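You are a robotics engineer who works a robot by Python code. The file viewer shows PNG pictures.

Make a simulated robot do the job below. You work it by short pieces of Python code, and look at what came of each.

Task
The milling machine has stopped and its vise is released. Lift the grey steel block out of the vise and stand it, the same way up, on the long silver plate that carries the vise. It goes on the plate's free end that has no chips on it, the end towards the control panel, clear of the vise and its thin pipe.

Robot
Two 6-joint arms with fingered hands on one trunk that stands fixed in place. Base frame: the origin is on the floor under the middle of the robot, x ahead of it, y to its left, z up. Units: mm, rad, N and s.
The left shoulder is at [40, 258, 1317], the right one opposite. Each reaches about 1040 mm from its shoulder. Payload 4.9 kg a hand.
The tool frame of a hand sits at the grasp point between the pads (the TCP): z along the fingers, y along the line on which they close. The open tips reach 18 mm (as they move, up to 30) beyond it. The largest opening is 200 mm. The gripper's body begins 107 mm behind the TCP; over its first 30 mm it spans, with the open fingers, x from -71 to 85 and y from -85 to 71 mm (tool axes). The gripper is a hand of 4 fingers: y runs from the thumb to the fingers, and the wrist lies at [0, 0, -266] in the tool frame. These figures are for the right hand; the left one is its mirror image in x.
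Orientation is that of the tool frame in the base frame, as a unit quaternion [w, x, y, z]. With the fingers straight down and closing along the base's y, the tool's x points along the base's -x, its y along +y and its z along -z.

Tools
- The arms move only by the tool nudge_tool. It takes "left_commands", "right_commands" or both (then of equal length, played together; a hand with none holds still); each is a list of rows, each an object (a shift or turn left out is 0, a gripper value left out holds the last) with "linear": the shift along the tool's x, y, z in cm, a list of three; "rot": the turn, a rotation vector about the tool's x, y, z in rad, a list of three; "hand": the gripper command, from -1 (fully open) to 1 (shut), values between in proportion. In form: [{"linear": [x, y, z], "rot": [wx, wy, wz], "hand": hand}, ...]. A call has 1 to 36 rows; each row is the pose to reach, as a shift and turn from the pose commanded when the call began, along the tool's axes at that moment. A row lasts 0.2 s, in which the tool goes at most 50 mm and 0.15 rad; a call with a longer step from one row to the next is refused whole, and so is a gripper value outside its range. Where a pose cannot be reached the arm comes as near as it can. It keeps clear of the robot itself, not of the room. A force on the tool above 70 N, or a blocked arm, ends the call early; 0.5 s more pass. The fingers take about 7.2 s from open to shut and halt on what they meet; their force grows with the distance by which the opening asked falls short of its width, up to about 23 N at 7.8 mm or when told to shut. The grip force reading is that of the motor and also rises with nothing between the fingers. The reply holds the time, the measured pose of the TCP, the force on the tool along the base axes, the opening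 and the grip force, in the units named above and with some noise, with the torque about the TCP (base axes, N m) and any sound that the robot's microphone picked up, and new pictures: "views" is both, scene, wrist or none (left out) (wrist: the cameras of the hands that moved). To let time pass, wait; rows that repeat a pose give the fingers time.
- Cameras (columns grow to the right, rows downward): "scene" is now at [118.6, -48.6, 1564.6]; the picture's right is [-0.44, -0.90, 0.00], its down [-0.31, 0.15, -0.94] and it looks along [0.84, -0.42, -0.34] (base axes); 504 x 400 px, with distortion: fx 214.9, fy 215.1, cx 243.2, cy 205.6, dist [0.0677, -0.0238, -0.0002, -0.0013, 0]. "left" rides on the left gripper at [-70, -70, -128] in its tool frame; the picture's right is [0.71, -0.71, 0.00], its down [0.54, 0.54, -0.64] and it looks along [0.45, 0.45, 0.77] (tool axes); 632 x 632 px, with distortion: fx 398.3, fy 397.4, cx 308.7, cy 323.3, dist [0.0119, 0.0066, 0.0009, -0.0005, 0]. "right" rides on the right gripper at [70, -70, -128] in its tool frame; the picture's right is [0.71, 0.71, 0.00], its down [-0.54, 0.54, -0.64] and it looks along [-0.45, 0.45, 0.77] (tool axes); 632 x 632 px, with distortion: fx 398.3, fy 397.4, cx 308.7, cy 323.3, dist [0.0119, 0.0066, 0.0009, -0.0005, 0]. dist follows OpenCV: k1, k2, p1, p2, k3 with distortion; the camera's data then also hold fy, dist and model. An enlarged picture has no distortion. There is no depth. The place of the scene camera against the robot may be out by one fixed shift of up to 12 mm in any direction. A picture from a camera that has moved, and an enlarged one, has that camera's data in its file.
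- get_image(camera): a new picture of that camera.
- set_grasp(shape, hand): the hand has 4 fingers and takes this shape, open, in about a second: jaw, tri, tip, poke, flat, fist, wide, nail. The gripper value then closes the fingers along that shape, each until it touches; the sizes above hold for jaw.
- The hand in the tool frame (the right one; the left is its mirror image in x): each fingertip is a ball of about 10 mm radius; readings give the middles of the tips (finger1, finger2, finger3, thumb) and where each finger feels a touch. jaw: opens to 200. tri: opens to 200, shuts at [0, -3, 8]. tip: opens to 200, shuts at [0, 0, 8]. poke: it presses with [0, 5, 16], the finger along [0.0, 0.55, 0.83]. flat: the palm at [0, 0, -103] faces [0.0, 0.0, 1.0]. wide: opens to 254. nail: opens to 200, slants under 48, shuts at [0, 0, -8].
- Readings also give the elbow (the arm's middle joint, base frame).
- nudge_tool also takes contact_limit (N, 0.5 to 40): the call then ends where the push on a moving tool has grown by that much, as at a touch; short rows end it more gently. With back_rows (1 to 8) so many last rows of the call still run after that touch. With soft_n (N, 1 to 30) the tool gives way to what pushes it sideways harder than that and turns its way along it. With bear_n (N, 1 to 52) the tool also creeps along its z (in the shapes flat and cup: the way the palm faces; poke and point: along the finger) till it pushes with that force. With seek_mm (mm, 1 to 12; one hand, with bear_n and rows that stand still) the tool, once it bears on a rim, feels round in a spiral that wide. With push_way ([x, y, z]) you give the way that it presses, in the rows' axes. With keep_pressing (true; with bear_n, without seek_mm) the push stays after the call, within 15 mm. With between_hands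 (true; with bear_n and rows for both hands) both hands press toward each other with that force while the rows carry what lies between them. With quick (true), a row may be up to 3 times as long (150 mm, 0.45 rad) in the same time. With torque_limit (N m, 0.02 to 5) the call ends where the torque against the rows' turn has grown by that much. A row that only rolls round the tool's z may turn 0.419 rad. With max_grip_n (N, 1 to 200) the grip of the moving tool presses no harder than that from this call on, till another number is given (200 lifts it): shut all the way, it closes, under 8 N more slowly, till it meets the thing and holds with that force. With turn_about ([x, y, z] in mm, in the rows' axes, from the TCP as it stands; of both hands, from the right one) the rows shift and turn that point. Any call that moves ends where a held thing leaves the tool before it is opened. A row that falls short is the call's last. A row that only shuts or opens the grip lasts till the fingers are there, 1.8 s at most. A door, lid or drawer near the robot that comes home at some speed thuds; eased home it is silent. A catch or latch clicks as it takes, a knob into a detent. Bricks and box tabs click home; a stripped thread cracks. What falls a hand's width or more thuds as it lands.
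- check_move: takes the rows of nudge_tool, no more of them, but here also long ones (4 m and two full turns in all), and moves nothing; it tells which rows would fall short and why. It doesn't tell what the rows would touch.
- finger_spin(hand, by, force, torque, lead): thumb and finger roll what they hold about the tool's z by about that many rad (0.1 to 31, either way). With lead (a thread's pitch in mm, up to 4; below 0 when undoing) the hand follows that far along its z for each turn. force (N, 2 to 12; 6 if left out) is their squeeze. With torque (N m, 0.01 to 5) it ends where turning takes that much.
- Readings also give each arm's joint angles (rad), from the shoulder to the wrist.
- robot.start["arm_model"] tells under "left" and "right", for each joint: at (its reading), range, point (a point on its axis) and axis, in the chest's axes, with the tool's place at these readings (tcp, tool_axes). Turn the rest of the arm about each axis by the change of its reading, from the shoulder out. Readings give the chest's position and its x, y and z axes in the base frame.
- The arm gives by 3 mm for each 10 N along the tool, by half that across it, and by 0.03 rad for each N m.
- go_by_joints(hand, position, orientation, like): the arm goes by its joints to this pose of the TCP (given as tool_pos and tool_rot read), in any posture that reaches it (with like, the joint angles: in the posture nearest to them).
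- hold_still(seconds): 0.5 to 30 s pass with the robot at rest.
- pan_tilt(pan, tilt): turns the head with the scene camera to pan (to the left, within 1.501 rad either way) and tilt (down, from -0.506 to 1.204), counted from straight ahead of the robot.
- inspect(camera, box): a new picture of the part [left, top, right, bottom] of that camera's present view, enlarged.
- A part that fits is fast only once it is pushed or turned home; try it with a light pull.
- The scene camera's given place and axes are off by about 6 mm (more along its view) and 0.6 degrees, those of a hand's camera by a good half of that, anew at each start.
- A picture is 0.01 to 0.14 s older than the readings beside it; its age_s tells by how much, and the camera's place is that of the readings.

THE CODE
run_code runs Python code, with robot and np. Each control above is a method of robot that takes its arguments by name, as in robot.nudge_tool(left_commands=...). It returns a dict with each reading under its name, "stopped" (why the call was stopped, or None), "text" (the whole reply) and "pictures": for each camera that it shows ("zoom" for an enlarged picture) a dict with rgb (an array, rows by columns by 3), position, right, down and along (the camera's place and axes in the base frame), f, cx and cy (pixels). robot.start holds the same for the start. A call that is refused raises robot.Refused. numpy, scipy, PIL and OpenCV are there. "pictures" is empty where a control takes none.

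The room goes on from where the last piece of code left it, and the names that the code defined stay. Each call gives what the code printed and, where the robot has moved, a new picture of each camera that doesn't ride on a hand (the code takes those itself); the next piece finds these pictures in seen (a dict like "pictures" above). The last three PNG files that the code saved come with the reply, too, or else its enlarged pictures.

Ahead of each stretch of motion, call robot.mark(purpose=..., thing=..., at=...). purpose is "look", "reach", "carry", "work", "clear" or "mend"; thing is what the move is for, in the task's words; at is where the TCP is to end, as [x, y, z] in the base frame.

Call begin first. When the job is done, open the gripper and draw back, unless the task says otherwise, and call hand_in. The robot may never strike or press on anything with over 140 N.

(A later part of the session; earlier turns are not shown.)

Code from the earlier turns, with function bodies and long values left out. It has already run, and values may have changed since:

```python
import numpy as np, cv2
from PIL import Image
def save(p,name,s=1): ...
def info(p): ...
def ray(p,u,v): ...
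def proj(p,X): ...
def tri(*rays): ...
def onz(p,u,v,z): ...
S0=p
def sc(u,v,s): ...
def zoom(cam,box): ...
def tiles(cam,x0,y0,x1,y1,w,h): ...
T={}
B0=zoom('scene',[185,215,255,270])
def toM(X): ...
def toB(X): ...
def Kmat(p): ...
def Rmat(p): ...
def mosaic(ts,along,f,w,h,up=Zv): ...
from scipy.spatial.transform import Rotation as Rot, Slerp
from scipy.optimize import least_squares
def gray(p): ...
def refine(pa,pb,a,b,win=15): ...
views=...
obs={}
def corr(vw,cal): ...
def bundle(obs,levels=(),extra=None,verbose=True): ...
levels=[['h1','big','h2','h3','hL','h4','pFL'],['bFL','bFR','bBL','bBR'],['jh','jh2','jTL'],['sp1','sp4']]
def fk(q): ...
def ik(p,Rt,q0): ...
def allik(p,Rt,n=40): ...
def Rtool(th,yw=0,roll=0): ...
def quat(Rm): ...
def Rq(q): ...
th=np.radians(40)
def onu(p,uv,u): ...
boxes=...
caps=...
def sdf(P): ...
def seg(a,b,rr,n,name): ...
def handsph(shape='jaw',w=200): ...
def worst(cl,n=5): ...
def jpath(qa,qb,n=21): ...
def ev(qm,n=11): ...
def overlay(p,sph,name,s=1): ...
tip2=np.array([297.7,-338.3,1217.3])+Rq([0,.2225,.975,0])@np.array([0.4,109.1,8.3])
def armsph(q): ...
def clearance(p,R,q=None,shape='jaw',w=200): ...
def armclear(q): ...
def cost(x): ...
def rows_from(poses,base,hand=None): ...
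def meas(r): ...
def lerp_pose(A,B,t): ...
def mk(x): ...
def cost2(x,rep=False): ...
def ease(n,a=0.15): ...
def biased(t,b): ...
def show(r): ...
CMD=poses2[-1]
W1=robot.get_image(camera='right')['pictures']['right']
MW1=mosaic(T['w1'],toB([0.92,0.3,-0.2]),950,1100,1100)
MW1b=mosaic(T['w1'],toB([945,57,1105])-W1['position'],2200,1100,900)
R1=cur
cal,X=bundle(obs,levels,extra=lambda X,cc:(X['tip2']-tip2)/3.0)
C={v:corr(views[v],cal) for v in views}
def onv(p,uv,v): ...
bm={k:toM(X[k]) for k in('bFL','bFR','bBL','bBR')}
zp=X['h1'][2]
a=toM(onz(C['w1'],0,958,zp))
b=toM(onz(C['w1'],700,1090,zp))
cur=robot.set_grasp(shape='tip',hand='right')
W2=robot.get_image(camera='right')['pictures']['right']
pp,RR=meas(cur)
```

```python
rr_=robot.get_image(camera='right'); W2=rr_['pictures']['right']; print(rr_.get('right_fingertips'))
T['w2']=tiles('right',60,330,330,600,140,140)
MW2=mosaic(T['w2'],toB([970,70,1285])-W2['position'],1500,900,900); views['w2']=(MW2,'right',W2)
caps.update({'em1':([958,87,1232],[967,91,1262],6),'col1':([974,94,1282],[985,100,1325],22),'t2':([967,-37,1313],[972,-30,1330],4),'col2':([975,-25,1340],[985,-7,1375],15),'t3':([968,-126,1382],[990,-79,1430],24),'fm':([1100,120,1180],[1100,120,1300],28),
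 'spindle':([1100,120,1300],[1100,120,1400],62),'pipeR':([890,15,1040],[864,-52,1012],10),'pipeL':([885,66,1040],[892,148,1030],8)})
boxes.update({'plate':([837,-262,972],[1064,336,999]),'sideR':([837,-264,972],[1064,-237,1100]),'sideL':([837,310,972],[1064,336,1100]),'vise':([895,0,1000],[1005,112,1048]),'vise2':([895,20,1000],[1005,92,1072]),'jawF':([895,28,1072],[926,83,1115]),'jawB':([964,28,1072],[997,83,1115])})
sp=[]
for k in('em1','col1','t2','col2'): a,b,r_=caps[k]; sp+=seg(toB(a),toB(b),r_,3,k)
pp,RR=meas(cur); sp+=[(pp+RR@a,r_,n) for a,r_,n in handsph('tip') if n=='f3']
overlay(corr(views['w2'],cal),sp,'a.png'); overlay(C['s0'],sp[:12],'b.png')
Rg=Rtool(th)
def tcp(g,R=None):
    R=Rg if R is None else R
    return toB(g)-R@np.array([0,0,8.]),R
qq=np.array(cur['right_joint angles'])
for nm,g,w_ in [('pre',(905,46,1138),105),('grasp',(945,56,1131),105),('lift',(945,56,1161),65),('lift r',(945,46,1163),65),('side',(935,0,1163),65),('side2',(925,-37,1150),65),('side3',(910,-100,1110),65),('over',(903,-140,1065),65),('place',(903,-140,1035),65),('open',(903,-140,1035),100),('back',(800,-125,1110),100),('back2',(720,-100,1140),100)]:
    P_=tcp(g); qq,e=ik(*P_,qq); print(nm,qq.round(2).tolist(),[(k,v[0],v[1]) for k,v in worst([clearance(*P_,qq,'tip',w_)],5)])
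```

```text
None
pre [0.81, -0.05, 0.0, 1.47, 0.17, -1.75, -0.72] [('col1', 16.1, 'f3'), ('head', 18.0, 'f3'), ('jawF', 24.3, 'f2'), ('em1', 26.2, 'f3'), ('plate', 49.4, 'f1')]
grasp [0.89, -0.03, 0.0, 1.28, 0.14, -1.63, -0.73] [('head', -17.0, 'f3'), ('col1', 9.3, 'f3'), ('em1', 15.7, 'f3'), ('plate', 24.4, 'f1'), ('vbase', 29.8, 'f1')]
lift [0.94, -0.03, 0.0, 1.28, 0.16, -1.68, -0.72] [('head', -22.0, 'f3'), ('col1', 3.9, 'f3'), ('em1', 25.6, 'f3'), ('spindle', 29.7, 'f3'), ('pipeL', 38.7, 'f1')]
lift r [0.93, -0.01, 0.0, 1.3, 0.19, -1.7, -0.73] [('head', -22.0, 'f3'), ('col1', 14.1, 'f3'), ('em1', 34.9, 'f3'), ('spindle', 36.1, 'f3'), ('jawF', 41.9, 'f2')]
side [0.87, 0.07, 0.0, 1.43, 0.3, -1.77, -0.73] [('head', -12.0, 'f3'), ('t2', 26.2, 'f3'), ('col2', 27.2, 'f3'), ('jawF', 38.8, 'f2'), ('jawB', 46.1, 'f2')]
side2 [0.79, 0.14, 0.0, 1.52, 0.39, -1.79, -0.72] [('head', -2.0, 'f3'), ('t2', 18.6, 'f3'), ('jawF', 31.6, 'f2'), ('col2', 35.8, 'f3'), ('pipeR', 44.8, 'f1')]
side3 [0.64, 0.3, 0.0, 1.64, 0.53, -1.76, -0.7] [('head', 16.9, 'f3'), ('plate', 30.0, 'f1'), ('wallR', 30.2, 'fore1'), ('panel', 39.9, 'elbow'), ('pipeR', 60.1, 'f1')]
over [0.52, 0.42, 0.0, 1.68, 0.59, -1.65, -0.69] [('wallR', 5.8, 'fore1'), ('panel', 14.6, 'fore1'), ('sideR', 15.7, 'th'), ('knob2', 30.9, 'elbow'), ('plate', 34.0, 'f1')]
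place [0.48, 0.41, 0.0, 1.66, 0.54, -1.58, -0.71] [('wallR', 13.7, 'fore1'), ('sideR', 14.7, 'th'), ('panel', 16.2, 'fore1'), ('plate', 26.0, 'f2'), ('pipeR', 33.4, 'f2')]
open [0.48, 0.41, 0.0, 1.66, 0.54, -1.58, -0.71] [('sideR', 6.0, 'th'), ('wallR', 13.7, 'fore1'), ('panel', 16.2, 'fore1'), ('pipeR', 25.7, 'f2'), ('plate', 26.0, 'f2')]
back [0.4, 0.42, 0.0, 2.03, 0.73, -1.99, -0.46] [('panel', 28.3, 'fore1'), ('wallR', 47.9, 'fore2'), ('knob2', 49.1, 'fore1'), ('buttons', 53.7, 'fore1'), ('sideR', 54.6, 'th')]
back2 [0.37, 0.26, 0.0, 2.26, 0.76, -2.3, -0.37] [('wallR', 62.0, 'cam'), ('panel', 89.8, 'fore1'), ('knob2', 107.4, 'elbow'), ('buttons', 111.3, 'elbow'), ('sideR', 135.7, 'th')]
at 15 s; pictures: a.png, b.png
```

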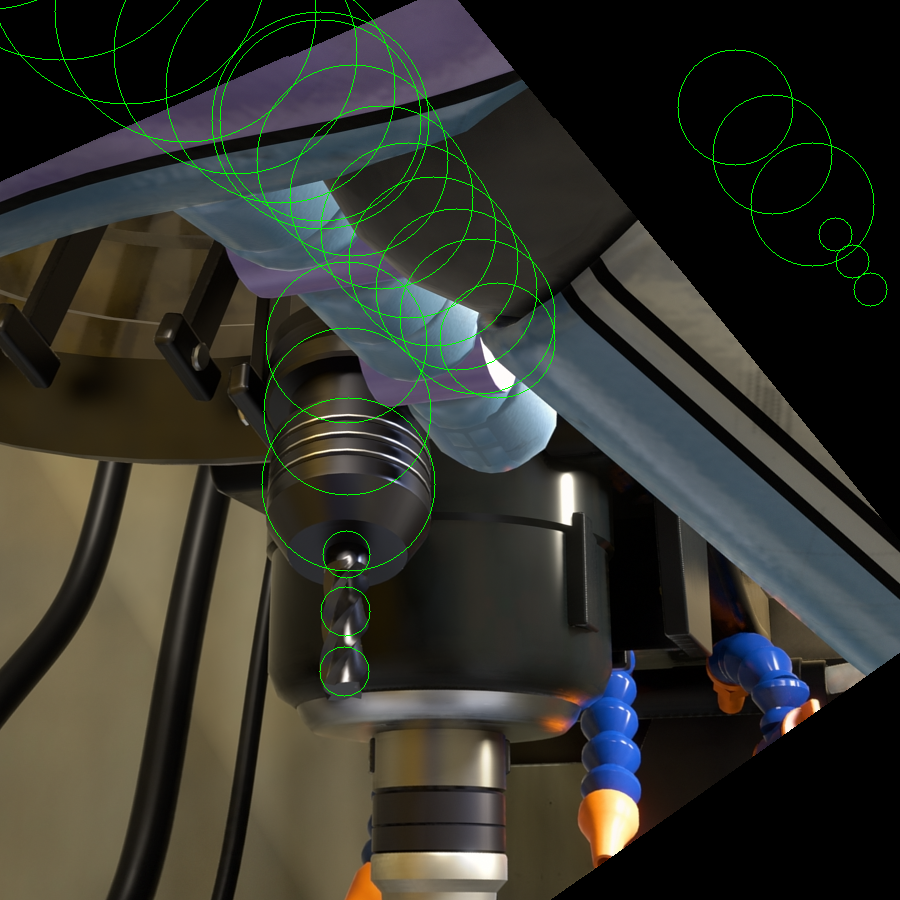

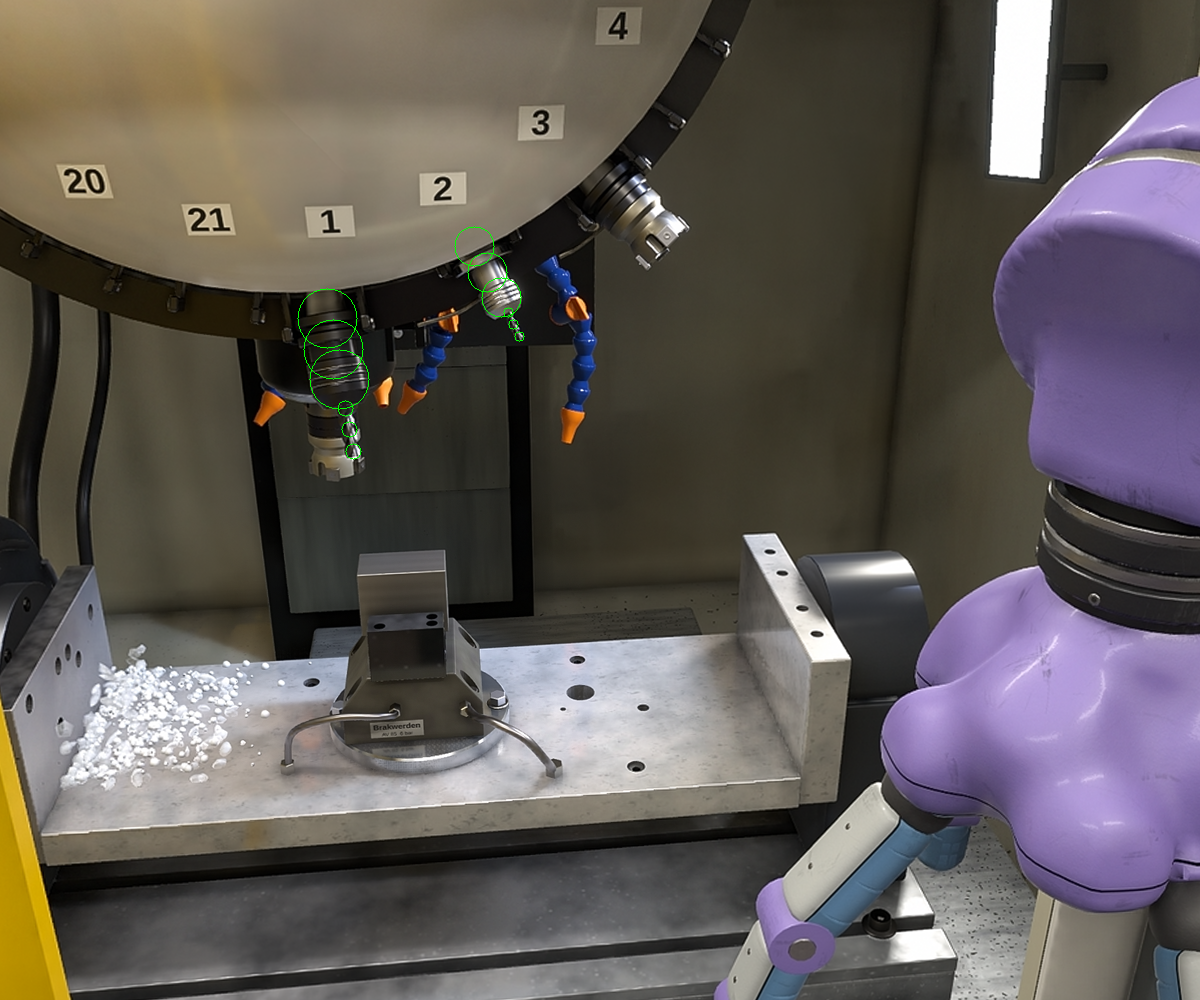

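```python
pp,RR=meas(R1); ims=[]
for t in R1['right_fingertips']:
    c_=pp+RR@np.array(t); m_=mosaic(T['w1'],c_-W1['position'],np.linalg.norm(c_-W1['position'])*7,450,450,up=RR[:,2])
    im=m_['rgb'].copy(); cv2.circle(im,(225,225),70,(255,0,0),1)
    uv=proj(corr((m_,'right',W1),cal),c_)[0]; cv2.circle(im,(int(uv[0]),int(uv[1])),70,(0,255,0),1); ims.append(im)
Image.fromarray(np.vstack([np.hstack(ims[:2]),np.hstack(ims[2:])])).save('a.png')
cw2=corr(views['w2'],cal)
for u_ in(990,1010,1030,1050): print(u_,onu(C['s0'],(200,336),u_),onu(C['s0'],(400,329),u_),onu(C['s0'],(440,321),u_),onu(cw2,(100,457),u_),onu(cw2,(230,465),u_))
```

```text
990 [ 990.   192.  1312.5] [ 990.    48.9 1314. ] [ 990.    19.5 1319.3] [ 990.   177.8 1302.4] [ 990.   136.2 1295.8]
1010 [1010.   196.4 1306.8] [1010.    50.  1308.4] [1010.    19.9 1313.8] [1010.   191.  1309.5] [1010.   147.1 1302.4]
1030 [1030.   200.8 1301.1] [1030.    51.1 1302.7] [1030.    20.3 1308.3] [1030.   204.2 1316.5] [1030.   157.9 1309.1]
1050 [1050.   205.1 1295.4] [1050.    52.2 1297. ] [1050.    20.7 1302.7] [1050.   217.4 1323.6] [1050.   168.7 1315.8]
at 15 s; pictures: a.png
```

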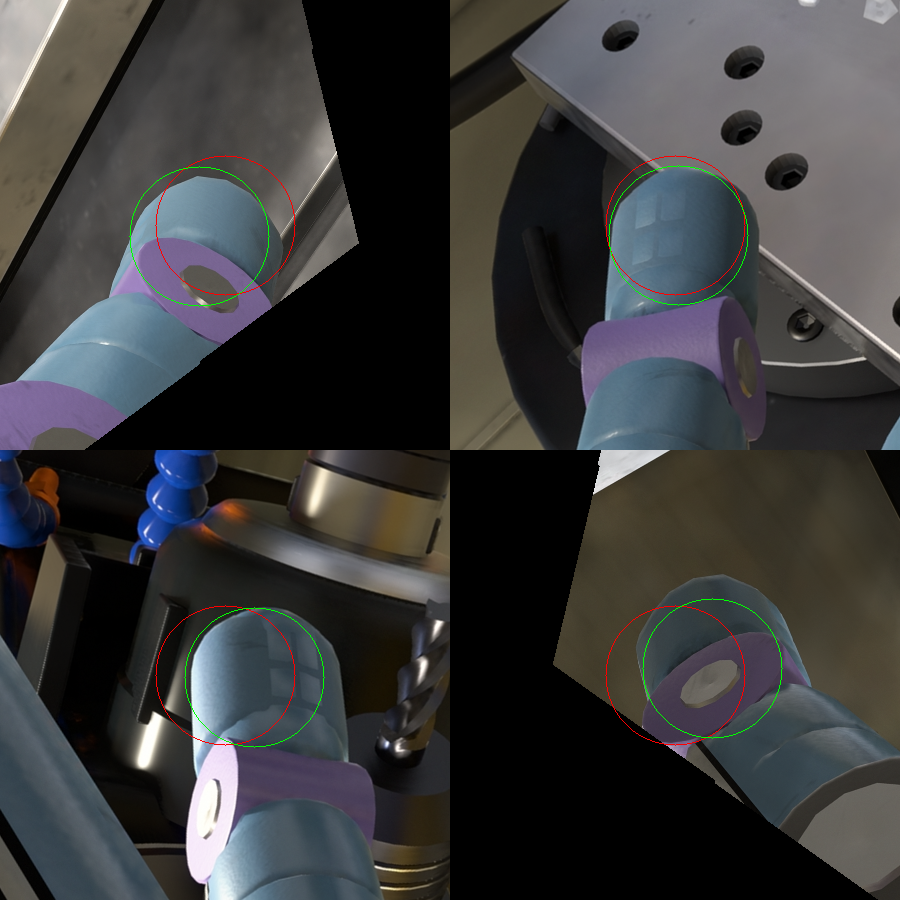

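```python
boxes.pop('head'); boxes['ring']=([1000,40,1303],[1035,200,1500]); boxes['ring2']=([1000,-10,1312],[1035,40,1500]); boxes['ring3']=([1000,-80,1326],[1035,-10,1500]); boxes['head']=([1160,-120,1110],[1400,300,1900])
known=[]
for t,uv in zip(R1['right_fingertips'],[(201,251),(233,240),(266,233),(262,202)]):
    c_=pp+RR@np.array(t); m_=mosaic(T['w1'][:1],c_-W1['position'],np.linalg.norm(c_-W1['position'])*7,450,450,up=RR[:,2]); known.append(('w1',c_,ray(m_,*uv)))
def extra(X,cc):
    out=[(X['tip2']-tip2)/3.0]
    for v,c_,(o,d) in known: out.append(np.cross(c_-o-cc[v][0],cc[v][1]@d)/1.0)
    return np.concatenate(out)
PREG=tcp((900,44,1137))
n=17; poses=[lerp_pose(CMD,PREG,t) for t in ease(n,0.25)]
robot.mark(purpose="reach",thing="grey steel block",at=tcp((945,56,1131))[0].tolist())
cur=robot.nudge_tool(right_commands=rows_from(poses,CMD,[-0.05]*n)); CMD=poses[-1]
show(cur); print(toM(CMD[0]))
W3=robot.get_image(camera='right')['pictures']['right']; R3=cur
T['w3']=tiles('right',0,0,632,632,160,160)
MW3=mosaic(T['w3'],toB([945,57,1140])-W3['position'],750,1100,1100); views['w3']=(MW3,'right',W3)
MW3b=mosaic(T['w3'],toB([935,57,1115])-W3['position'],1500,1100,900); views['w3b']=(MW3b,'right',W3)
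pp,RR=meas(cur)
overlay(corr(views['w3'],cal),[(pp+RR@np.array(t),10,'') for t in cur['right_fingertips']],'a.png'); save(MW3b,'b.png')
for v in('w3','w3b'):
    c_=corr(views[v],cal); print(v,{k:proj(c_,X[k])[0].round().tolist() for k in('bFL','bFR','bBL','bBR','jh','jh2','jTL','jBL','lab','nutL','em1','nzM','nzL')})
```

```text
t: 18.7
right_tool_pos: [838.6, -316.0, 1144.0]
right_tool_rot: [0.413, 0.186, 0.887, -0.087]
right_wrist_force: [0.3, 0.0, -0.2]
right_moment: [0.0, -0.02, -0.02]
right_grip_width: 104.7
right_grasp_force: 0.0
right_shape: tip
right_fingertips: [[144.2, 0.0, -11.3], [0.0, 62.2, 7.0], [-144.1, 0.3, -11.0], [0.1, -62.1, 8.3]]
right_joint angles: [0.794, -0.052, 0.0, 1.489, 0.178, -1.763, -0.712]
right_elbow: [328.7, -237.9, 1077.9]
right joints allow a turn about the tool's z of: [3.665, -2.269]
chest position: [1.0, 1.1, 1317.6]
stopped None TCP m [ 895.1   44.5 1144. ] fk err [-1.2 -1.3 -2. ]
[ 893.9   44.  1142.1]
w3 {'bFL': [411.0, 532.0], 'bFR': [631.0, 545.0], 'bBL': [471.0, 520.0], 'bBR': [665.0, 528.0], 'jh': [414.0, 667.0], 'jh2': [555.0, 685.0], 'jTL': [368.0, 673.0], 'jBL': [375.0, 830.0], 'lab': [447.0, 1001.0], 'nutL': [191.0, 1010.0], 'em1': [464.0, 232.0], 'nzM': [716.0, 472.0], 'nzL': [502.0, 442.0]}
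w3b {'bFL': [299.0, 225.0], 'bFR': [743.0, 251.0], 'bBL': [420.0, 199.0], 'bBR': [813.0, 217.0], 'jh': [310.0, 493.0], 'jh2': [587.0, 530.0], 'jTL': [220.0, 503.0], 'jBL': [241.0, 802.0], 'lab': [382.0, 1110.0], 'nutL': [-93.0, 1119.0], 'em1': [400.0, -420.0], 'nzM': [921.0, 100.0], 'nzL': [482.0, 37.0]}
at 19 s; pictures: scene, a.png, b.png
```

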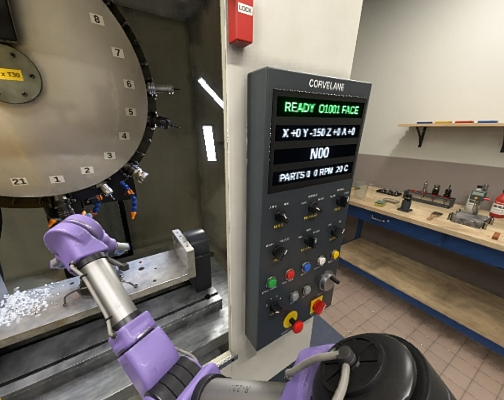

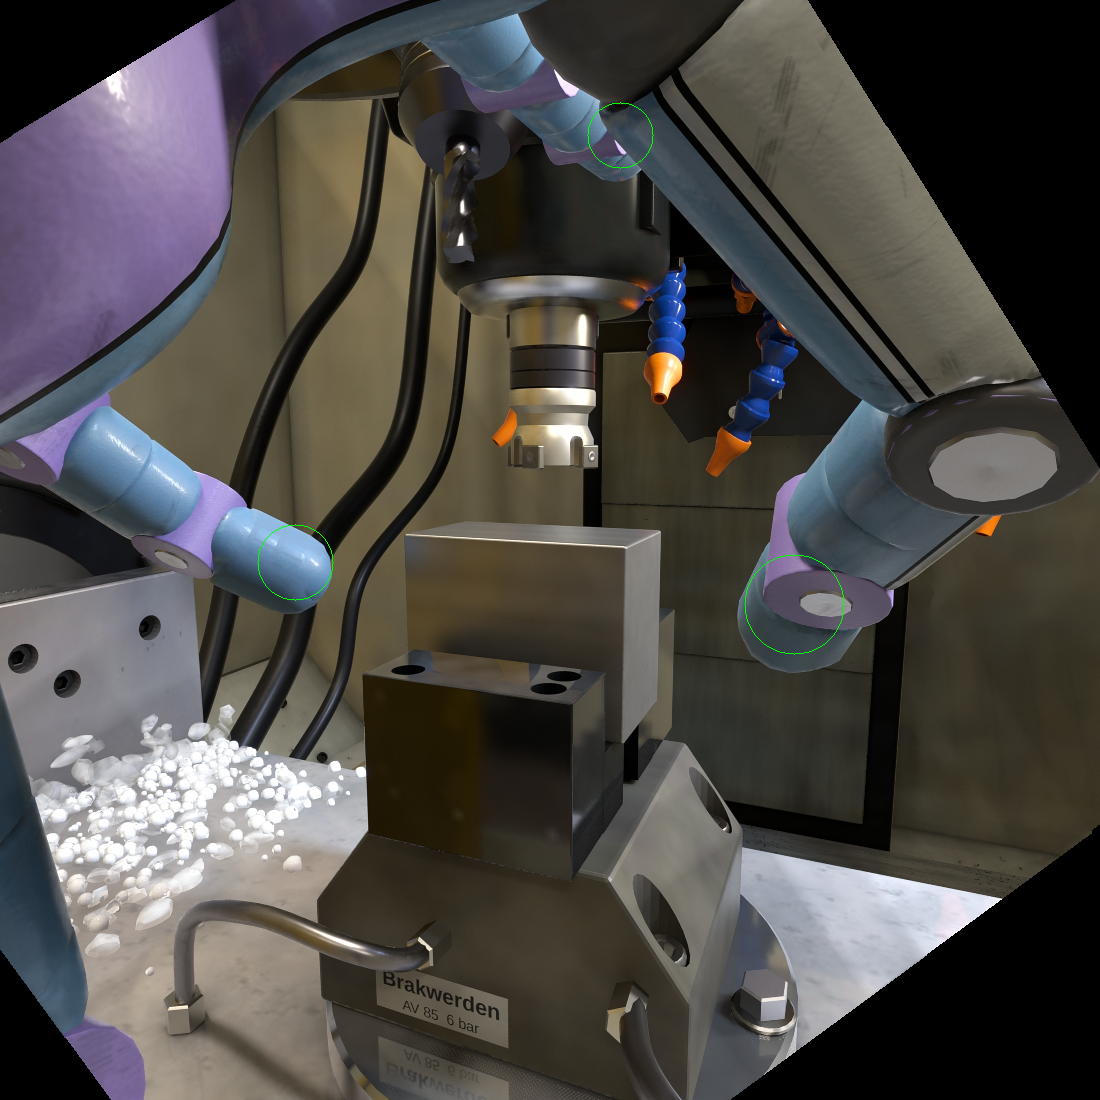

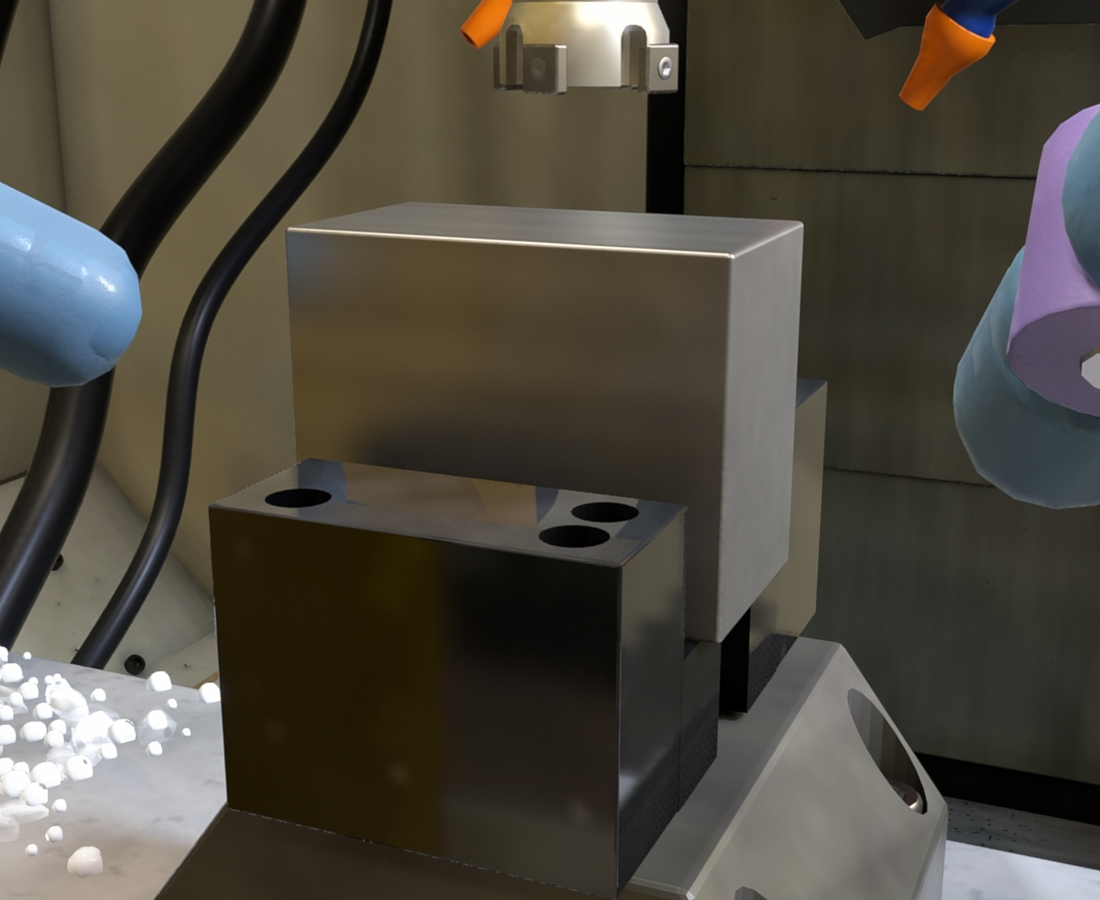

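```python
for k,uv in {'bFL':(286,229),'bFR':(731,256),'bBL':(407,202),'bBR':(803,221),'jh':(298,498),'jh2':(574,536),'jTL':(209,506),'jBL':(228,808)}.items(): obs[k]['w3b']=uv
for k,uv in {'lab':(442,1004),'nutL':(185,1012),'nzM':(712,472),'em1':(459,232)}.items(): obs[k]['w3']=uv
obs['bFRb']={'w1b':(700,572),'w3b':(720,643)}; obs['jTR']={'w1b':(621,474),'w3b':(620,567),'B0':sc(745,503,2.5)}; obs['jTRb']={'w1b':(670,435),'w3b':(686,507),'B0':sc(746,451,2.5)}
obs['jh3']={'w1b':(597,441),'w3b':(605,512),'B0':sc(709,464,2.5)}
obs['bFR'].pop('s1',None)
def extra2(X,cc): return np.concatenate([extra(X,cc),(X['bFRb']-X['bFR'])[:2]/0.3])
keep={k:v for k,v in obs.items() if k not in('panTL','panTLb','PROG','red','estop','axisknob','coolknob','jog','l3','l4','l21','valve','nzL','modeknob')}
cal,X=bundle(keep,levels+[['jh','jTR','jTRb','jh3']],extra=extra2)
C={v:corr(views[v],cal) for v in views}
bm={k:toM(X[k]) for k in('bFL','bFR','bBL','bBR')}; bc=np.mean(list(bm.values()),0); print('centre',bc)
pp,RR=meas(cur); print('cam in tool',RR.T@(W3['position']-pp),RR.T@(MW3['position']-pp),(RR.T@W3['along']).round(4).tolist())
p1_,R1_=meas(R1); print('cam in tool',R1_.T@(W1['position']-p1_),(R1_.T@W1['along']).round(4).tolist())
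print([toM(pp+RR@np.array(t)) for t in cur['right_fingertips']],[proj(C['w3'],pp+RR@np.array(t))[0] for t in cur['right_fingertips']])
```

```text
scene [ 2.2  5.7 -4.9] [0.04, 0.19, -0.14]
right [-3.1 -5.1  1.5] [-0.62, -0.47, 0.04]
l1 [ 966.2   93.3 1402.4] [0.9, 0.9]
l2 [ 963.6   15.3 1423.8] [0.8, 0.9]
em1 [ 969.7   91.  1234.7] [0.4, 0.7, 0.5, 0.4]
col1 [1025.6  103.9 1272.6] [0.9, 0.9]
fm [1143.2  130.2 1142.8] [0.8, 0.8]
t2 [1017.2  -36.3 1302.9] [0.8, 0.8]
t3 [1010.8 -133.6 1357.8] [0.8, 0.8]
nzR [1274.7  -95.6 1117.9] [1.0, 0.2, 0.6]
nzM [1288.7   71.1 1150.3] [0.0, 1.2, 0.2, 0.8]
bFL [ 937.5   92.3 1144.5] [0.7, 1.2, 0.3, 0.3, 0.3]
bFR [ 938.2   26.7 1144.1] [1.1, 0.1, 0.6, 0.2]
bBL [ 973.1   92.5 1144.9] [0.2, 0.5, 1.1, 1.4, 0.9]
bBR [ 973.2   26.8 1144.8] [0.6, 0.9, 0.1, 1.0, 0.2]
h1 [1049.   -84.   992.6] [0.9, 0.5, 0.6]
big [994.9 -81.6 992.6] [1.0, 0.4, 0.6]
h2 [ 965.9 -131.8  992.5] [0.4, 0.4]
h3 [ 884.  -113.3  992.8] [0.9, 1.3, 1.8]
hL [1034.9  150.3  992.5] [0.3, 0.2]
h4 [971.4 -64.5 992.5] [0.3, 0.3, 0.1]
sp1 [1081.2 -263.  1075.6] [0.7, 0.7]
sp4 [ 930.5 -264.5 1075.7] [0.8, 0.8]
lab [ 914.7   69.5 1020.4] [0.3, 0.6, 0.5, 0.4, 0.3]
nutL [903.5 153.2 999.6] [0.5, 0.7, 0.9, 1.5, 0.3]
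nutR [909.1 -51.9 978.1] [0.9, 0.9]
jh [ 914.1   76.7 1112.9] [0.2, 0.6, 1.4, 0.2, 0.2, 0.2]
jh2 [ 913.9   37.7 1113.1] [1.0, 1.4, 0.3, 1.2, 0.1]
screw [ 396.5 -167.3 1402.2] [0.0, 0.0]
dip [ 405.7  -97.  1273.8] [0.3, 0.3]
bolt [ 877.8 -321.3  826.6] [0.8, 0.8]
pFL [850.  319.4 992.6] [0.4, 0.4]
pFLb [848.4 319.8 967.3] [1.6, 1.4]
jTL [ 906.9   85.5 1112.7] [1.4, 1.7, 1.1, 0.9]
jBL [ 907.9   86.3 1069.3] [0.9, 1.3, 0.2, 0.1]
railR [ 546.9 -292.2  865.8] [0.2, 0.2, 0.6]
railL [548.9 318.  843.4] [0.1, 0.2]
MODEtxt [ 499.7 -393.4 1316.6] [0.5, 0.5]
Xtxt [ 492.2 -389.6 1547.1] [0.6, 0.6]
railscr [ 570.  -291.3  816.3] [0.6, 0.6]
tip2 [ 414.8  -77.7 1208.3] [1.3, 1.2]
bFRb [ 938.2   26.8 1091.9] [1.3, 1.1]
jTR [ 906.4   28.9 1113. ] [0.8, 0.7, 1.4]
jTRb [ 930.8   29.4 1113. ] [0.9, 0.8, 0.9]
jh3 [ 925.    38.1 1112.9] [0.4, 0.4, 0.6]
centre [ 955.5   59.6 1144.6]
cam in tool [  70.6  -70.  -128.1] [  70.6  -70.  -128.1] [-0.4534, 0.4564, 0.7655]
cam in tool [  69.6  -69.6 -127.4] [-0.456, 0.455, 0.7649]
[array([ 793.6,   44.8, 1040.9]), array([ 900.6,  106.6, 1139.5]), array([ 979.4,   44.5, 1261.4]), array([ 901.1,  -17.7, 1138.6])] [array([  66. , 1635.9]), array([279.5, 565.7]), array([615.4, 129.6]), array([794. , 609.5])]
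at 19 s; pictures: none, as the robot has not moved
```

```python
def bundle(obs,levels=(),extra=None,verbose=True):
    names=list(obs); rays={k:{v:ray(views[v][0],*uv) for v,uv in obs[k].items()} for k in names}
    X0=np.array([tri(*rays[k].values())[0] for k in names])
    bases=[]; bi={}; sg=[]
    for v,(p,c,b) in views.items():
        ids=[i for i,bb in enumerate(bases) if bb is b]
        if not ids: bases.append(b); ids=[len(bases)-1]; sg.append([.2]*3+[.0005]*3 if c=='scene' else [1.0]*3+[.003]*3)
        bi[v]=ids[0]
    nb=len(bases); sg=np.array(sg); vl=list(views)
    ki=np.array([i for i,k in enumerate(names) for v in rays[k]]); vi=np.array([vl.index(v) for k in names for v in rays[k]])
    O=np.array([o for k in names for o,d in rays[k].values()]); D=np.array([d for k in names for o,d in rays[k].values()]); Fs=np.array([min(views[vl[i]][0]['f'],1400) for i in vi])
    def unpack(x): return {'scene':x[:6],'right':x[6:12]},x[12:12+6*nb].reshape(-1,6),x[12+6*nb:].reshape(-1,3)
    def res(x,rep=False):
        cal,pv,XX=unpack(x); X=dict(zip(names,XX)); out=[cal['scene'][:3]/[5,5,8],cal['scene'][3:]/0.008,cal['right'][:3]/[2.5,2.5,4],cal['right'][3:]/0.005,(pv/sg).ravel()]
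        cc={}
        for v,(p,c,b) in views.items():
            Rb=Rmat(b).T; cc[v]=(Rb@cal[c][:3]+pv[bi[v],:3],Rot.from_rotvec(Rb@cal[c][3:]+pv[bi[v],3:]).as_matrix())
        dP=np.array([cc[v][0] for v in vl]); dR=np.array([cc[v][1] for v in vl])
        w=XX[ki]-O-dP[vi]; e=np.cross(w/np.linalg.norm(w,axis=1)[:,None],np.einsum('nij,nj->ni',dR[vi],D))*Fs[:,None]
        if rep: return {k:np.linalg.norm(e[ki==i],axis=1).round(1).tolist() for i,k in enumerate(names)},cc
        out.append(e.ravel()/0.8)
        for L in levels:
            zs=np.array([X[k][2] for k in L]); out.append((zs-zs.mean())/0.3)
        if extra: out.append(extra(X,cc))
        return np.concatenate(out)
    x0=np.concatenate([np.zeros(12+6*nb),X0.ravel()]); xs=np.concatenate([np.tile([1,1,1,.001,.001,.001],2+nb),np.ones(X0.size)])
    s=least_squares(res,x0,x_scale=xs,max_nfev=30)
    cal,pv,XX=unpack(s.x); rp,cc=res(s.x,True); X=dict(zip(names,XX))
    print('cost',round(s.cost,1),[(c,cal[c][:3].round(1).tolist(),np.degrees(cal[c][3:]).round(2).tolist()) for c in cal])
    if verbose:
        for k in names:
            if verbose is True or k in verbose: print(k,toM(X[k]),rp[k])
    global C
    C={}
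    for v,(p,c,b) in views.items():
        q=dict(p); q['position']=p['position']+cc[v][0]
        for k in('right','down','along'): q[k]=cc[v][1]@p[k]
        C[v]=q
    return cal,X
ft=cur['right_fingertips']
known2=known+[('w3',pp+RR@np.array(ft[1]),ray(MW3,289,569)),('w3',pp+RR@np.array(ft[3]),ray(MW3,798,612))]
def mkextra(kn,sig):
    def ex(X,cc):
        out=[(X['tip2']-tip2)/3.0,(X['bFRb']-X['bFR'])[:2]/0.3,(X['jBL']-X['jTL'])[:2]/0.4]
        for v,c_,(o,d) in kn: out.append(np.cross(c_-o-cc[v][0],cc[v][1]@d)/sig)
        return np.concatenate(out)
    return ex
lv=levels+[['jh','jTR','jTRb','jh3']]
for kn,sig in(([],1),(known2,0.8),(known2,1.5)):
    cal,X=bundle(obs,lv,extra=mkextra(kn,sig),verbose=('bFL','bFR','bBL','bBR','bFRb','jTRb','em1','col1','t2','h3','pFL','sp4','nutR') if sig==1.5 else False)
    bc=np.mean([toM(X[k]) for k in('bFL','bFR','bBL','bBR')],0); print('centre',bc)
```

```text
cost 32.6 [('scene', [0.4, 6.0, -3.7], [-0.14, 0.3, -0.25]), ('right', [-0.5, -0.8, -4.1], [-0.16, -0.33, 0.1])]
centre [ 943.2   58.  1146.6]
cost 42.9 [('scene', [1.0, 5.8, -3.3], [-0.12, 0.37, -0.25]), ('right', [-2.2, -2.8, -3.4], [-0.21, -0.37, 0.07])]
centre [ 945.9   56.4 1145.7]
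cost 36.3 [('scene', [0.8, 6.0, -3.5], [-0.13, 0.4, -0.22]), ('right', [-1.9, -2.6, -3.6], [-0.18, -0.4, 0.1])]
em1 [ 960.9   87.6 1234.4] [0.1, 0.0, 0.4, 0.3]
col1 [ 977.5   95.1 1284.1] [0.2, 0.2]
t2 [ 971.1  -37.5 1312.4] [0.0, 0.0]
bFL [ 928.    88.5 1145.7] [0.6, 0.7, 0.2, 0.2, 0.4]
bFR [ 927.4   23.7 1145.6] [1.0, 0.2, 1.0, 0.3]
bBL [ 963.5   88.8 1145.9] [0.3, 0.5, 1.0, 1.0, 0.5]
bBR [ 962.9   23.9 1145.9] [0.4, 0.4, 0.2, 0.6, 0.1]
h3 [ 872.4 -114.7  998.2] [0.2, 0.1, 0.3]
sp4 [ 883.9 -252.9 1099.9] [0.1, 0.1]
nutR [ 864.5  -52.4 1007. ] [0.1, 0.1]
pFL [837.7 310.8 998.1] [0.3, 0.6]
bFRb [ 927.5   23.7 1094.4] [1.1, 0.7]
jTRb [ 920.4   26.5 1115. ] [0.7, 0.5, 0.6]
centre [ 945.5   56.2 1145.8]
at 19 s; pictures: none, as the robot has not moved
```

```python
g0=np.array([900,44,1137.]); g1=np.array([944.6,55.8,1129.7])
n=10; poses=[tcp(g0+(g1-g0)*np.array([t,1-(1-t)**1.6,t])) for t in ease(n,0.3)]
robot.mark(purpose="reach",thing="grey steel block",at=poses[-1][0].tolist())
cur=robot.nudge_tool(right_commands=rows_from(poses,CMD,[-0.05]*5+[0.18]*5),contact_limit=8)
show(cur)
if cur['stopped'] is None: CMD=poses[-1]
print(toM(CMD[0]))
def look(name,target,f=750,w=1100,h=1100,box=(0,0,632,632)):
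    Wp=robot.get_image(camera='right')['pictures']['right']; T[name]=tiles('right',*box,160,160)
    m_=mosaic(T[name],toB(target)-Wp['position'],f,w,h); views[name]=(m_,'right',Wp); return corr(views[name],cal)
c4=look('w4',(945,56,1160),800); R4=cur
pp,RR=meas(cur); overlay(c4,[(pp+RR@np.array(t),10,'') for t in cur['right_fingertips']]+[(X[k],0.7,'') for k in('bFL','bFR','bBL','bBR','bFRb')],'a.png')
print([toM(pp+RR@np.array(t)) for t in cur['right_fingertips']])
```

```text
code32:3: RuntimeWarning: invalid value encountered in scalar power
  n=10; poses=[tcp(g0+(g1-g0)*np.array([t,1-(1-t)**1.6,t])) for t in ease(n,0.3)]
Traceback (most recent call last):
  File "code32", line 5, in <module>
    cur=robot.nudge_tool(right_commands=rows_from(poses,CMD,[-0.05]*5+[0.18]*5),contact_limit=8)
Refused: NaN is not a number from -150 to 150
at 19 s; pictures: none, as the robot has not moved
```

```python
def ease(n,a=0.15):
    v=np.minimum(1,np.minimum(np.arange(n)+0.7,n-np.arange(n)-0.3)/(a*n)); return np.clip(np.cumsum(v)/v.sum(),0,1)
def look(name,target,f=750,w=1100,h=1100,box=(0,0,632,632)):
    Wp=robot.get_image(camera='right')['pictures']['right']; T[name]=tiles('right',*box,160,160)
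    m_=mosaic(T[name],toB(target)-Wp['position'],f,w,h); views[name]=(m_,'right',Wp); return corr(views[name],cal)
n=10; poses=[tcp(g0+(g1-g0)*np.array([t,1-(1-t)**1.6,t])) for t in ease(n,0.3)]
robot.mark(purpose="reach",thing="grey steel block",at=poses[-1][0].tolist())
cur=robot.nudge_tool(right_commands=rows_from(poses,CMD,[-0.05]*5+[0.18]*5),contact_limit=8)
show(cur)
if cur['stopped'] is None: CMD=poses[-1]
print(toM(CMD[0]))
c4=look('w4',(945,56,1160),800); R4=cur
pp,RR=meas(cur); overlay(c4,[(pp+RR@np.array(t),10,'') for t in cur['right_fingertips']]+[(X[k],0.7,'') for k in('bFL','bFR','bBL','bBR','bFRb')],'a.png')
print([toM(pp+RR@np.array(t)) for t in cur['right_fingertips']])
```

```text
t: 21.4
right_tool_pos: [881.7, -323.5, 1134.8]
right_tool_rot: [0.413, 0.186, 0.887, -0.087]
right_wrist_force: [0.4, 0.3, -0.8]
right_moment: [-0.04, -0.03, 0.0]
right_grip_width: 81.8
right_grasp_force: 0.1
right_shape: tip
right_fingertips: [[146.1, -0.3, -12.8], [0.1, 50.0, 7.3], [-145.3, 0.1, -12.6], [0.7, -50.7, 7.8]]
right_joint angles: [0.89, -0.033, 0.0, 1.288, 0.136, -1.63, -0.731]
right_elbow: [350.6, -245.0, 1106.1]
right joints allow a turn about the tool's z of: [3.665, -2.269]
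chest position: [0.9, 1.1, 1317.6]
stopped None TCP m [ 937.6   54.8 1134.8] fk err [0.7 0.9 0.9]
[ 938.5   55.8 1134.8]
[array([ 833.8,   54.8, 1031.2]), array([ 943.3,  104.7, 1130. ]), array([1021.4,   54.6, 1254.1]), array([ 942.9,    4. , 1129.3])]
at 21 s; pictures: scene, a.png
```

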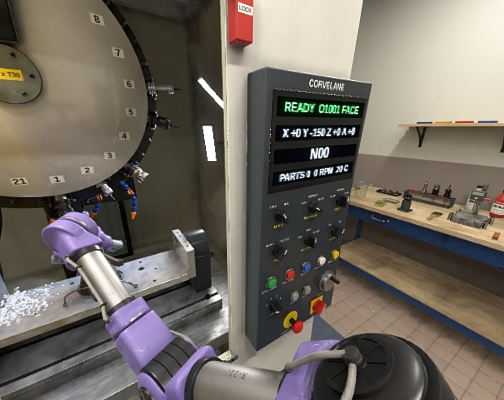

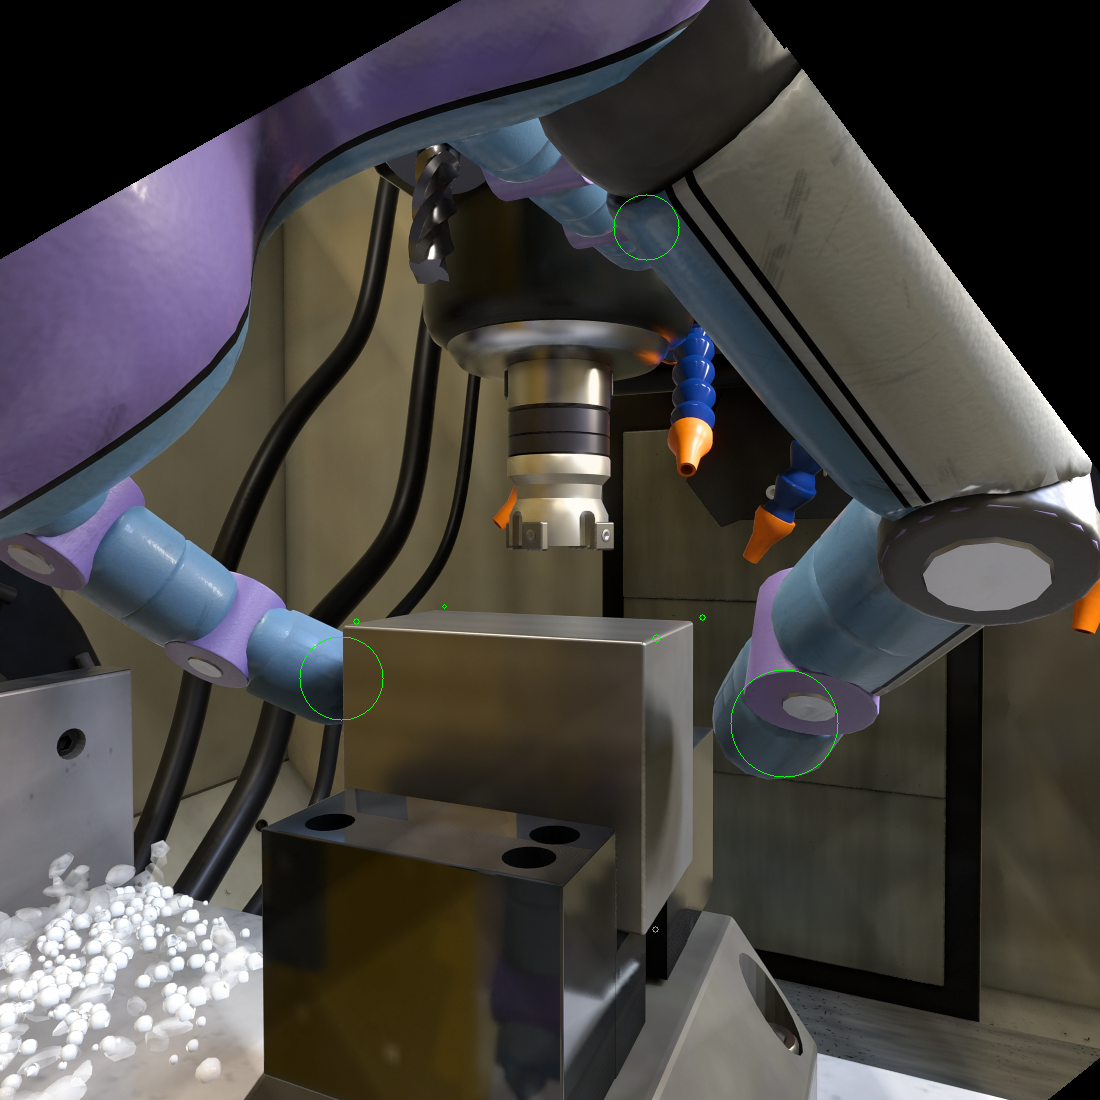

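```python
for k,uv in {'bFL':(343,628),'bFR':(644,643.5),'bBL':(434,611),'bBR':(692,622),'jh':(330,822),'jh2':(529,857),'jh3':(555,834.5),'jTL':(262,830),'jTR':(563,885),'jTRb':(614,830),'bFRb':(643,935),'nzM':(751,558)}.items(): obs[k]['w4']=uv
cal,X=bundle(obs,lv,extra=mkextra(known2,1.5),verbose=('bFL','bFR','bBL','bBR','bFRb','em1','col1','h3'))
bc=np.mean([toM(X[k]) for k in('bFL','bFR','bBL','bBR')],0); print('centre',bc)
def true_tool(v):
    # tool pose implied by the fitted camera pose
    p_,c_,b_=views[v]; n_=corr(views[v],cal); f_=C[v]
    dR=Rmat(f_).T@Rmat(n_)
    Rc=Rmat(b_).T; Ct=np.array([[.7071,.7071,0],[-.5417,.5417,-.6428],[-.4545,.4545,.766]]).T
    Rt=Rc@Ct.T; pt=b_['position']-Rt@np.array([70,-70,-128.])
    return f_['position']+dR@(pt-n_['position']),dR@Rt
for v in('w1','w3','w4'):
    pt,Rt=true_tool(v); print(v,'pinch centre',toM(pt+Rt@[0,0,8]))
```

```text
cost 44.7 [('scene', [0.7, 5.8, -3.3], [-0.14, 0.38, -0.25]), ('right', [-2.7, -2.7, -3.5], [-0.2, -0.36, 0.12])]
em1 [ 960.8   87.8 1234.3] [0.1, 0.1, 0.3, 0.3]
col1 [ 978.    95.4 1283.8] [0.1, 0.2]
bFL [ 927.8   88.7 1145.6] [0.7, 0.8, 0.4, 0.3, 0.1, 1.0]
bFR [ 927.7   23.9 1145.6] [1.0, 0.4, 0.8, 0.6, 0.7]
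bBL [ 963.2   88.9 1145.8] [0.3, 0.5, 1.2, 1.0, 0.3, 0.5]
bBR [ 963.    24.1 1145.8] [0.4, 0.4, 0.3, 0.6, 0.3, 0.4]
h3 [ 872.4 -114.6  998.2] [0.2, 0.1, 0.2]
bFRb [ 927.7   24.  1094.2] [1.0, 0.8, 0.4]
centre [ 945.4   56.4 1145.7]
w1 pinch centre [ 791.5   21.4 1145.6]
w3 pinch centre [ 900.9   44.5 1138.5]
w4 pinch centre [ 945.    56.2 1131.3]
at 21 s; pictures: none, as the robot has not moved
```

```python
robot.mark(purpose="reach",thing="grey steel block",at=CMD[0].tolist())
cur=robot.nudge_tool(right_commands=[{'hand':1.0}])
show(cur)
c5=look('w5',(945,56,1140),900,1100,900)
pp,RR=meas(cur); save(c5,'a.png')
print([toM(pp+RR@np.array(t)) for t in cur['right_fingertips']])
```

```text
t: 23.1
right_tool_pos: [882.1, -323.2, 1135.9]
right_tool_rot: [0.413, 0.186, 0.887, -0.087]
right_wrist_force: [-2.4, -2.1, 0.2]
right_mean force: [-0.3, -0.87, -0.09]
right_moment: [-0.01, 0.05, -0.02]
right_grip_width: 61.1
right_grasp_force: 22.5
right_shape: tip
right_fingertips: [[133.7, -0.3, -3.8], [0.3, 39.6, 7.2], [-133.3, 0.0, -3.8], [-0.3, -37.6, 7.4]]
right_touch: [-, [0.4, 32.9, 7.0], -, [0.2, -31.7, 7.5]]
right_joint angles: [0.89, -0.031, 0.0, 1.286, 0.134, -1.628, -0.731]
right_elbow: [350.5, -248.2, 1109.4]
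right joints allow a turn about the tool's z of: [3.665, -2.269]
chest position: [0.8, 1.0, 1317.6]
stopped None TCP m [ 937.8   55.2 1135.9] fk err [ 0.5 -1.1 -0.8]
[array([ 848.9,   55.2, 1036. ]), array([ 943.3,   94.8, 1131. ]), array([1020.7,   55. , 1240.4]), array([ 943.5,   17.6, 1131.4])]
at 23 s; pictures: scene, a.png
```

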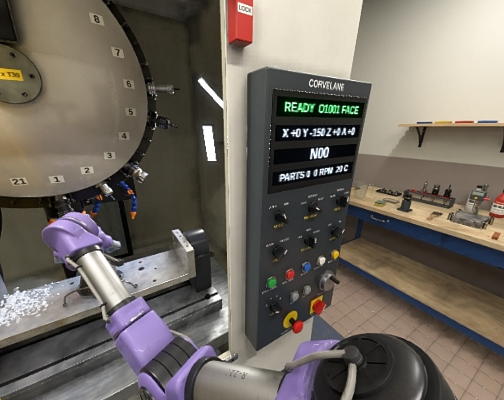

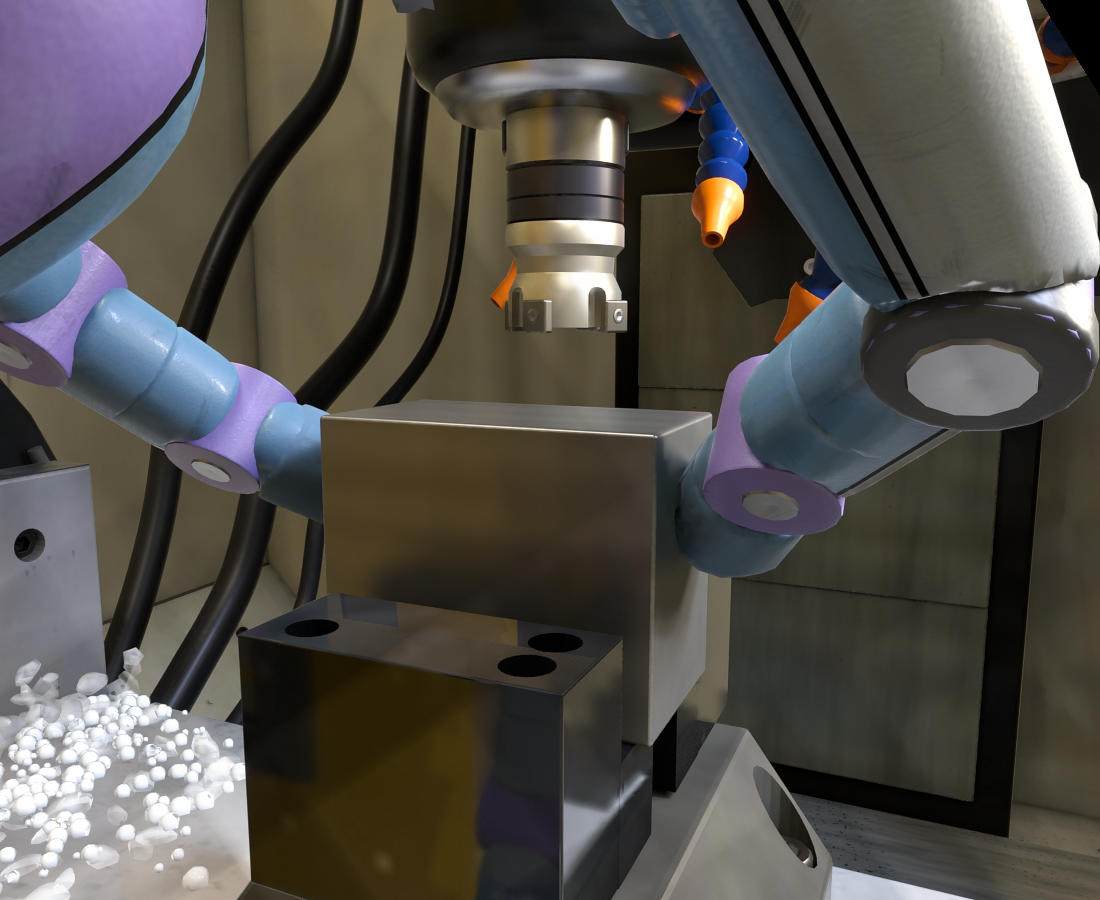

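```python
g2=g1+np.array([0,-12,32])
n=9; poses=[tcp(g1+(g2-g1)*np.array([t,t**1.7,t])) for t in ease(n,0.3)]
robot.mark(purpose="carry",thing="grey steel block",at=tcp((897,-142,1035))[0].tolist())
cur=robot.nudge_tool(right_commands=rows_from(poses,CMD))
show(cur)
if cur['stopped'] is None: CMD=poses[-1]
c6=look('w6',(945,50,1150),900,1100,900); R6=cur
pp,RR=meas(cur); save(c6,'a.png')
print([toM(pp+RR@np.array(t)) for t in cur['right_fingertips']])
```

```text
t: 25.3
right_tool_pos: [878.0, -334.9, 1168.3]
right_tool_rot: [0.413, 0.186, 0.888, -0.087]
right_wrist_force: [-0.3, -0.5, -9.4]
right_moment: [0.01, 0.03, 0.01]
right_grip_width: 60.9
right_grasp_force: 23.4
right_shape: tip
right_fingertips: [[115.7, -0.8, 6.3], [2.0, 39.7, 7.1], [-114.4, 0.3, 6.7], [-0.3, -37.6, 7.4]]
right_touch: [-, [1.6, 33.3, 7.1], -, [-0.3, -31.8, 8.8]]
right_joint angles: [0.929, -0.01, 0.0, 1.309, 0.192, -1.702, -0.726]
right_elbow: [361.7, -253.7, 1116.8]
right joints allow a turn about the tool's z of: [3.665, -2.269]
chest position: [1.4, 0.9, 1317.6]
stopped None TCP m [ 938.7   42.8 1168.3] fk err [-0.1  0.  -0. ]
[array([ 869. ,   42.2, 1075.7]), array([ 943. ,   82.5, 1162.2]), array([1017.5,   42.9, 1251.5]), array([ 944.5,    5.2, 1163.8])]
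at 25 s; pictures: scene, a.png
```

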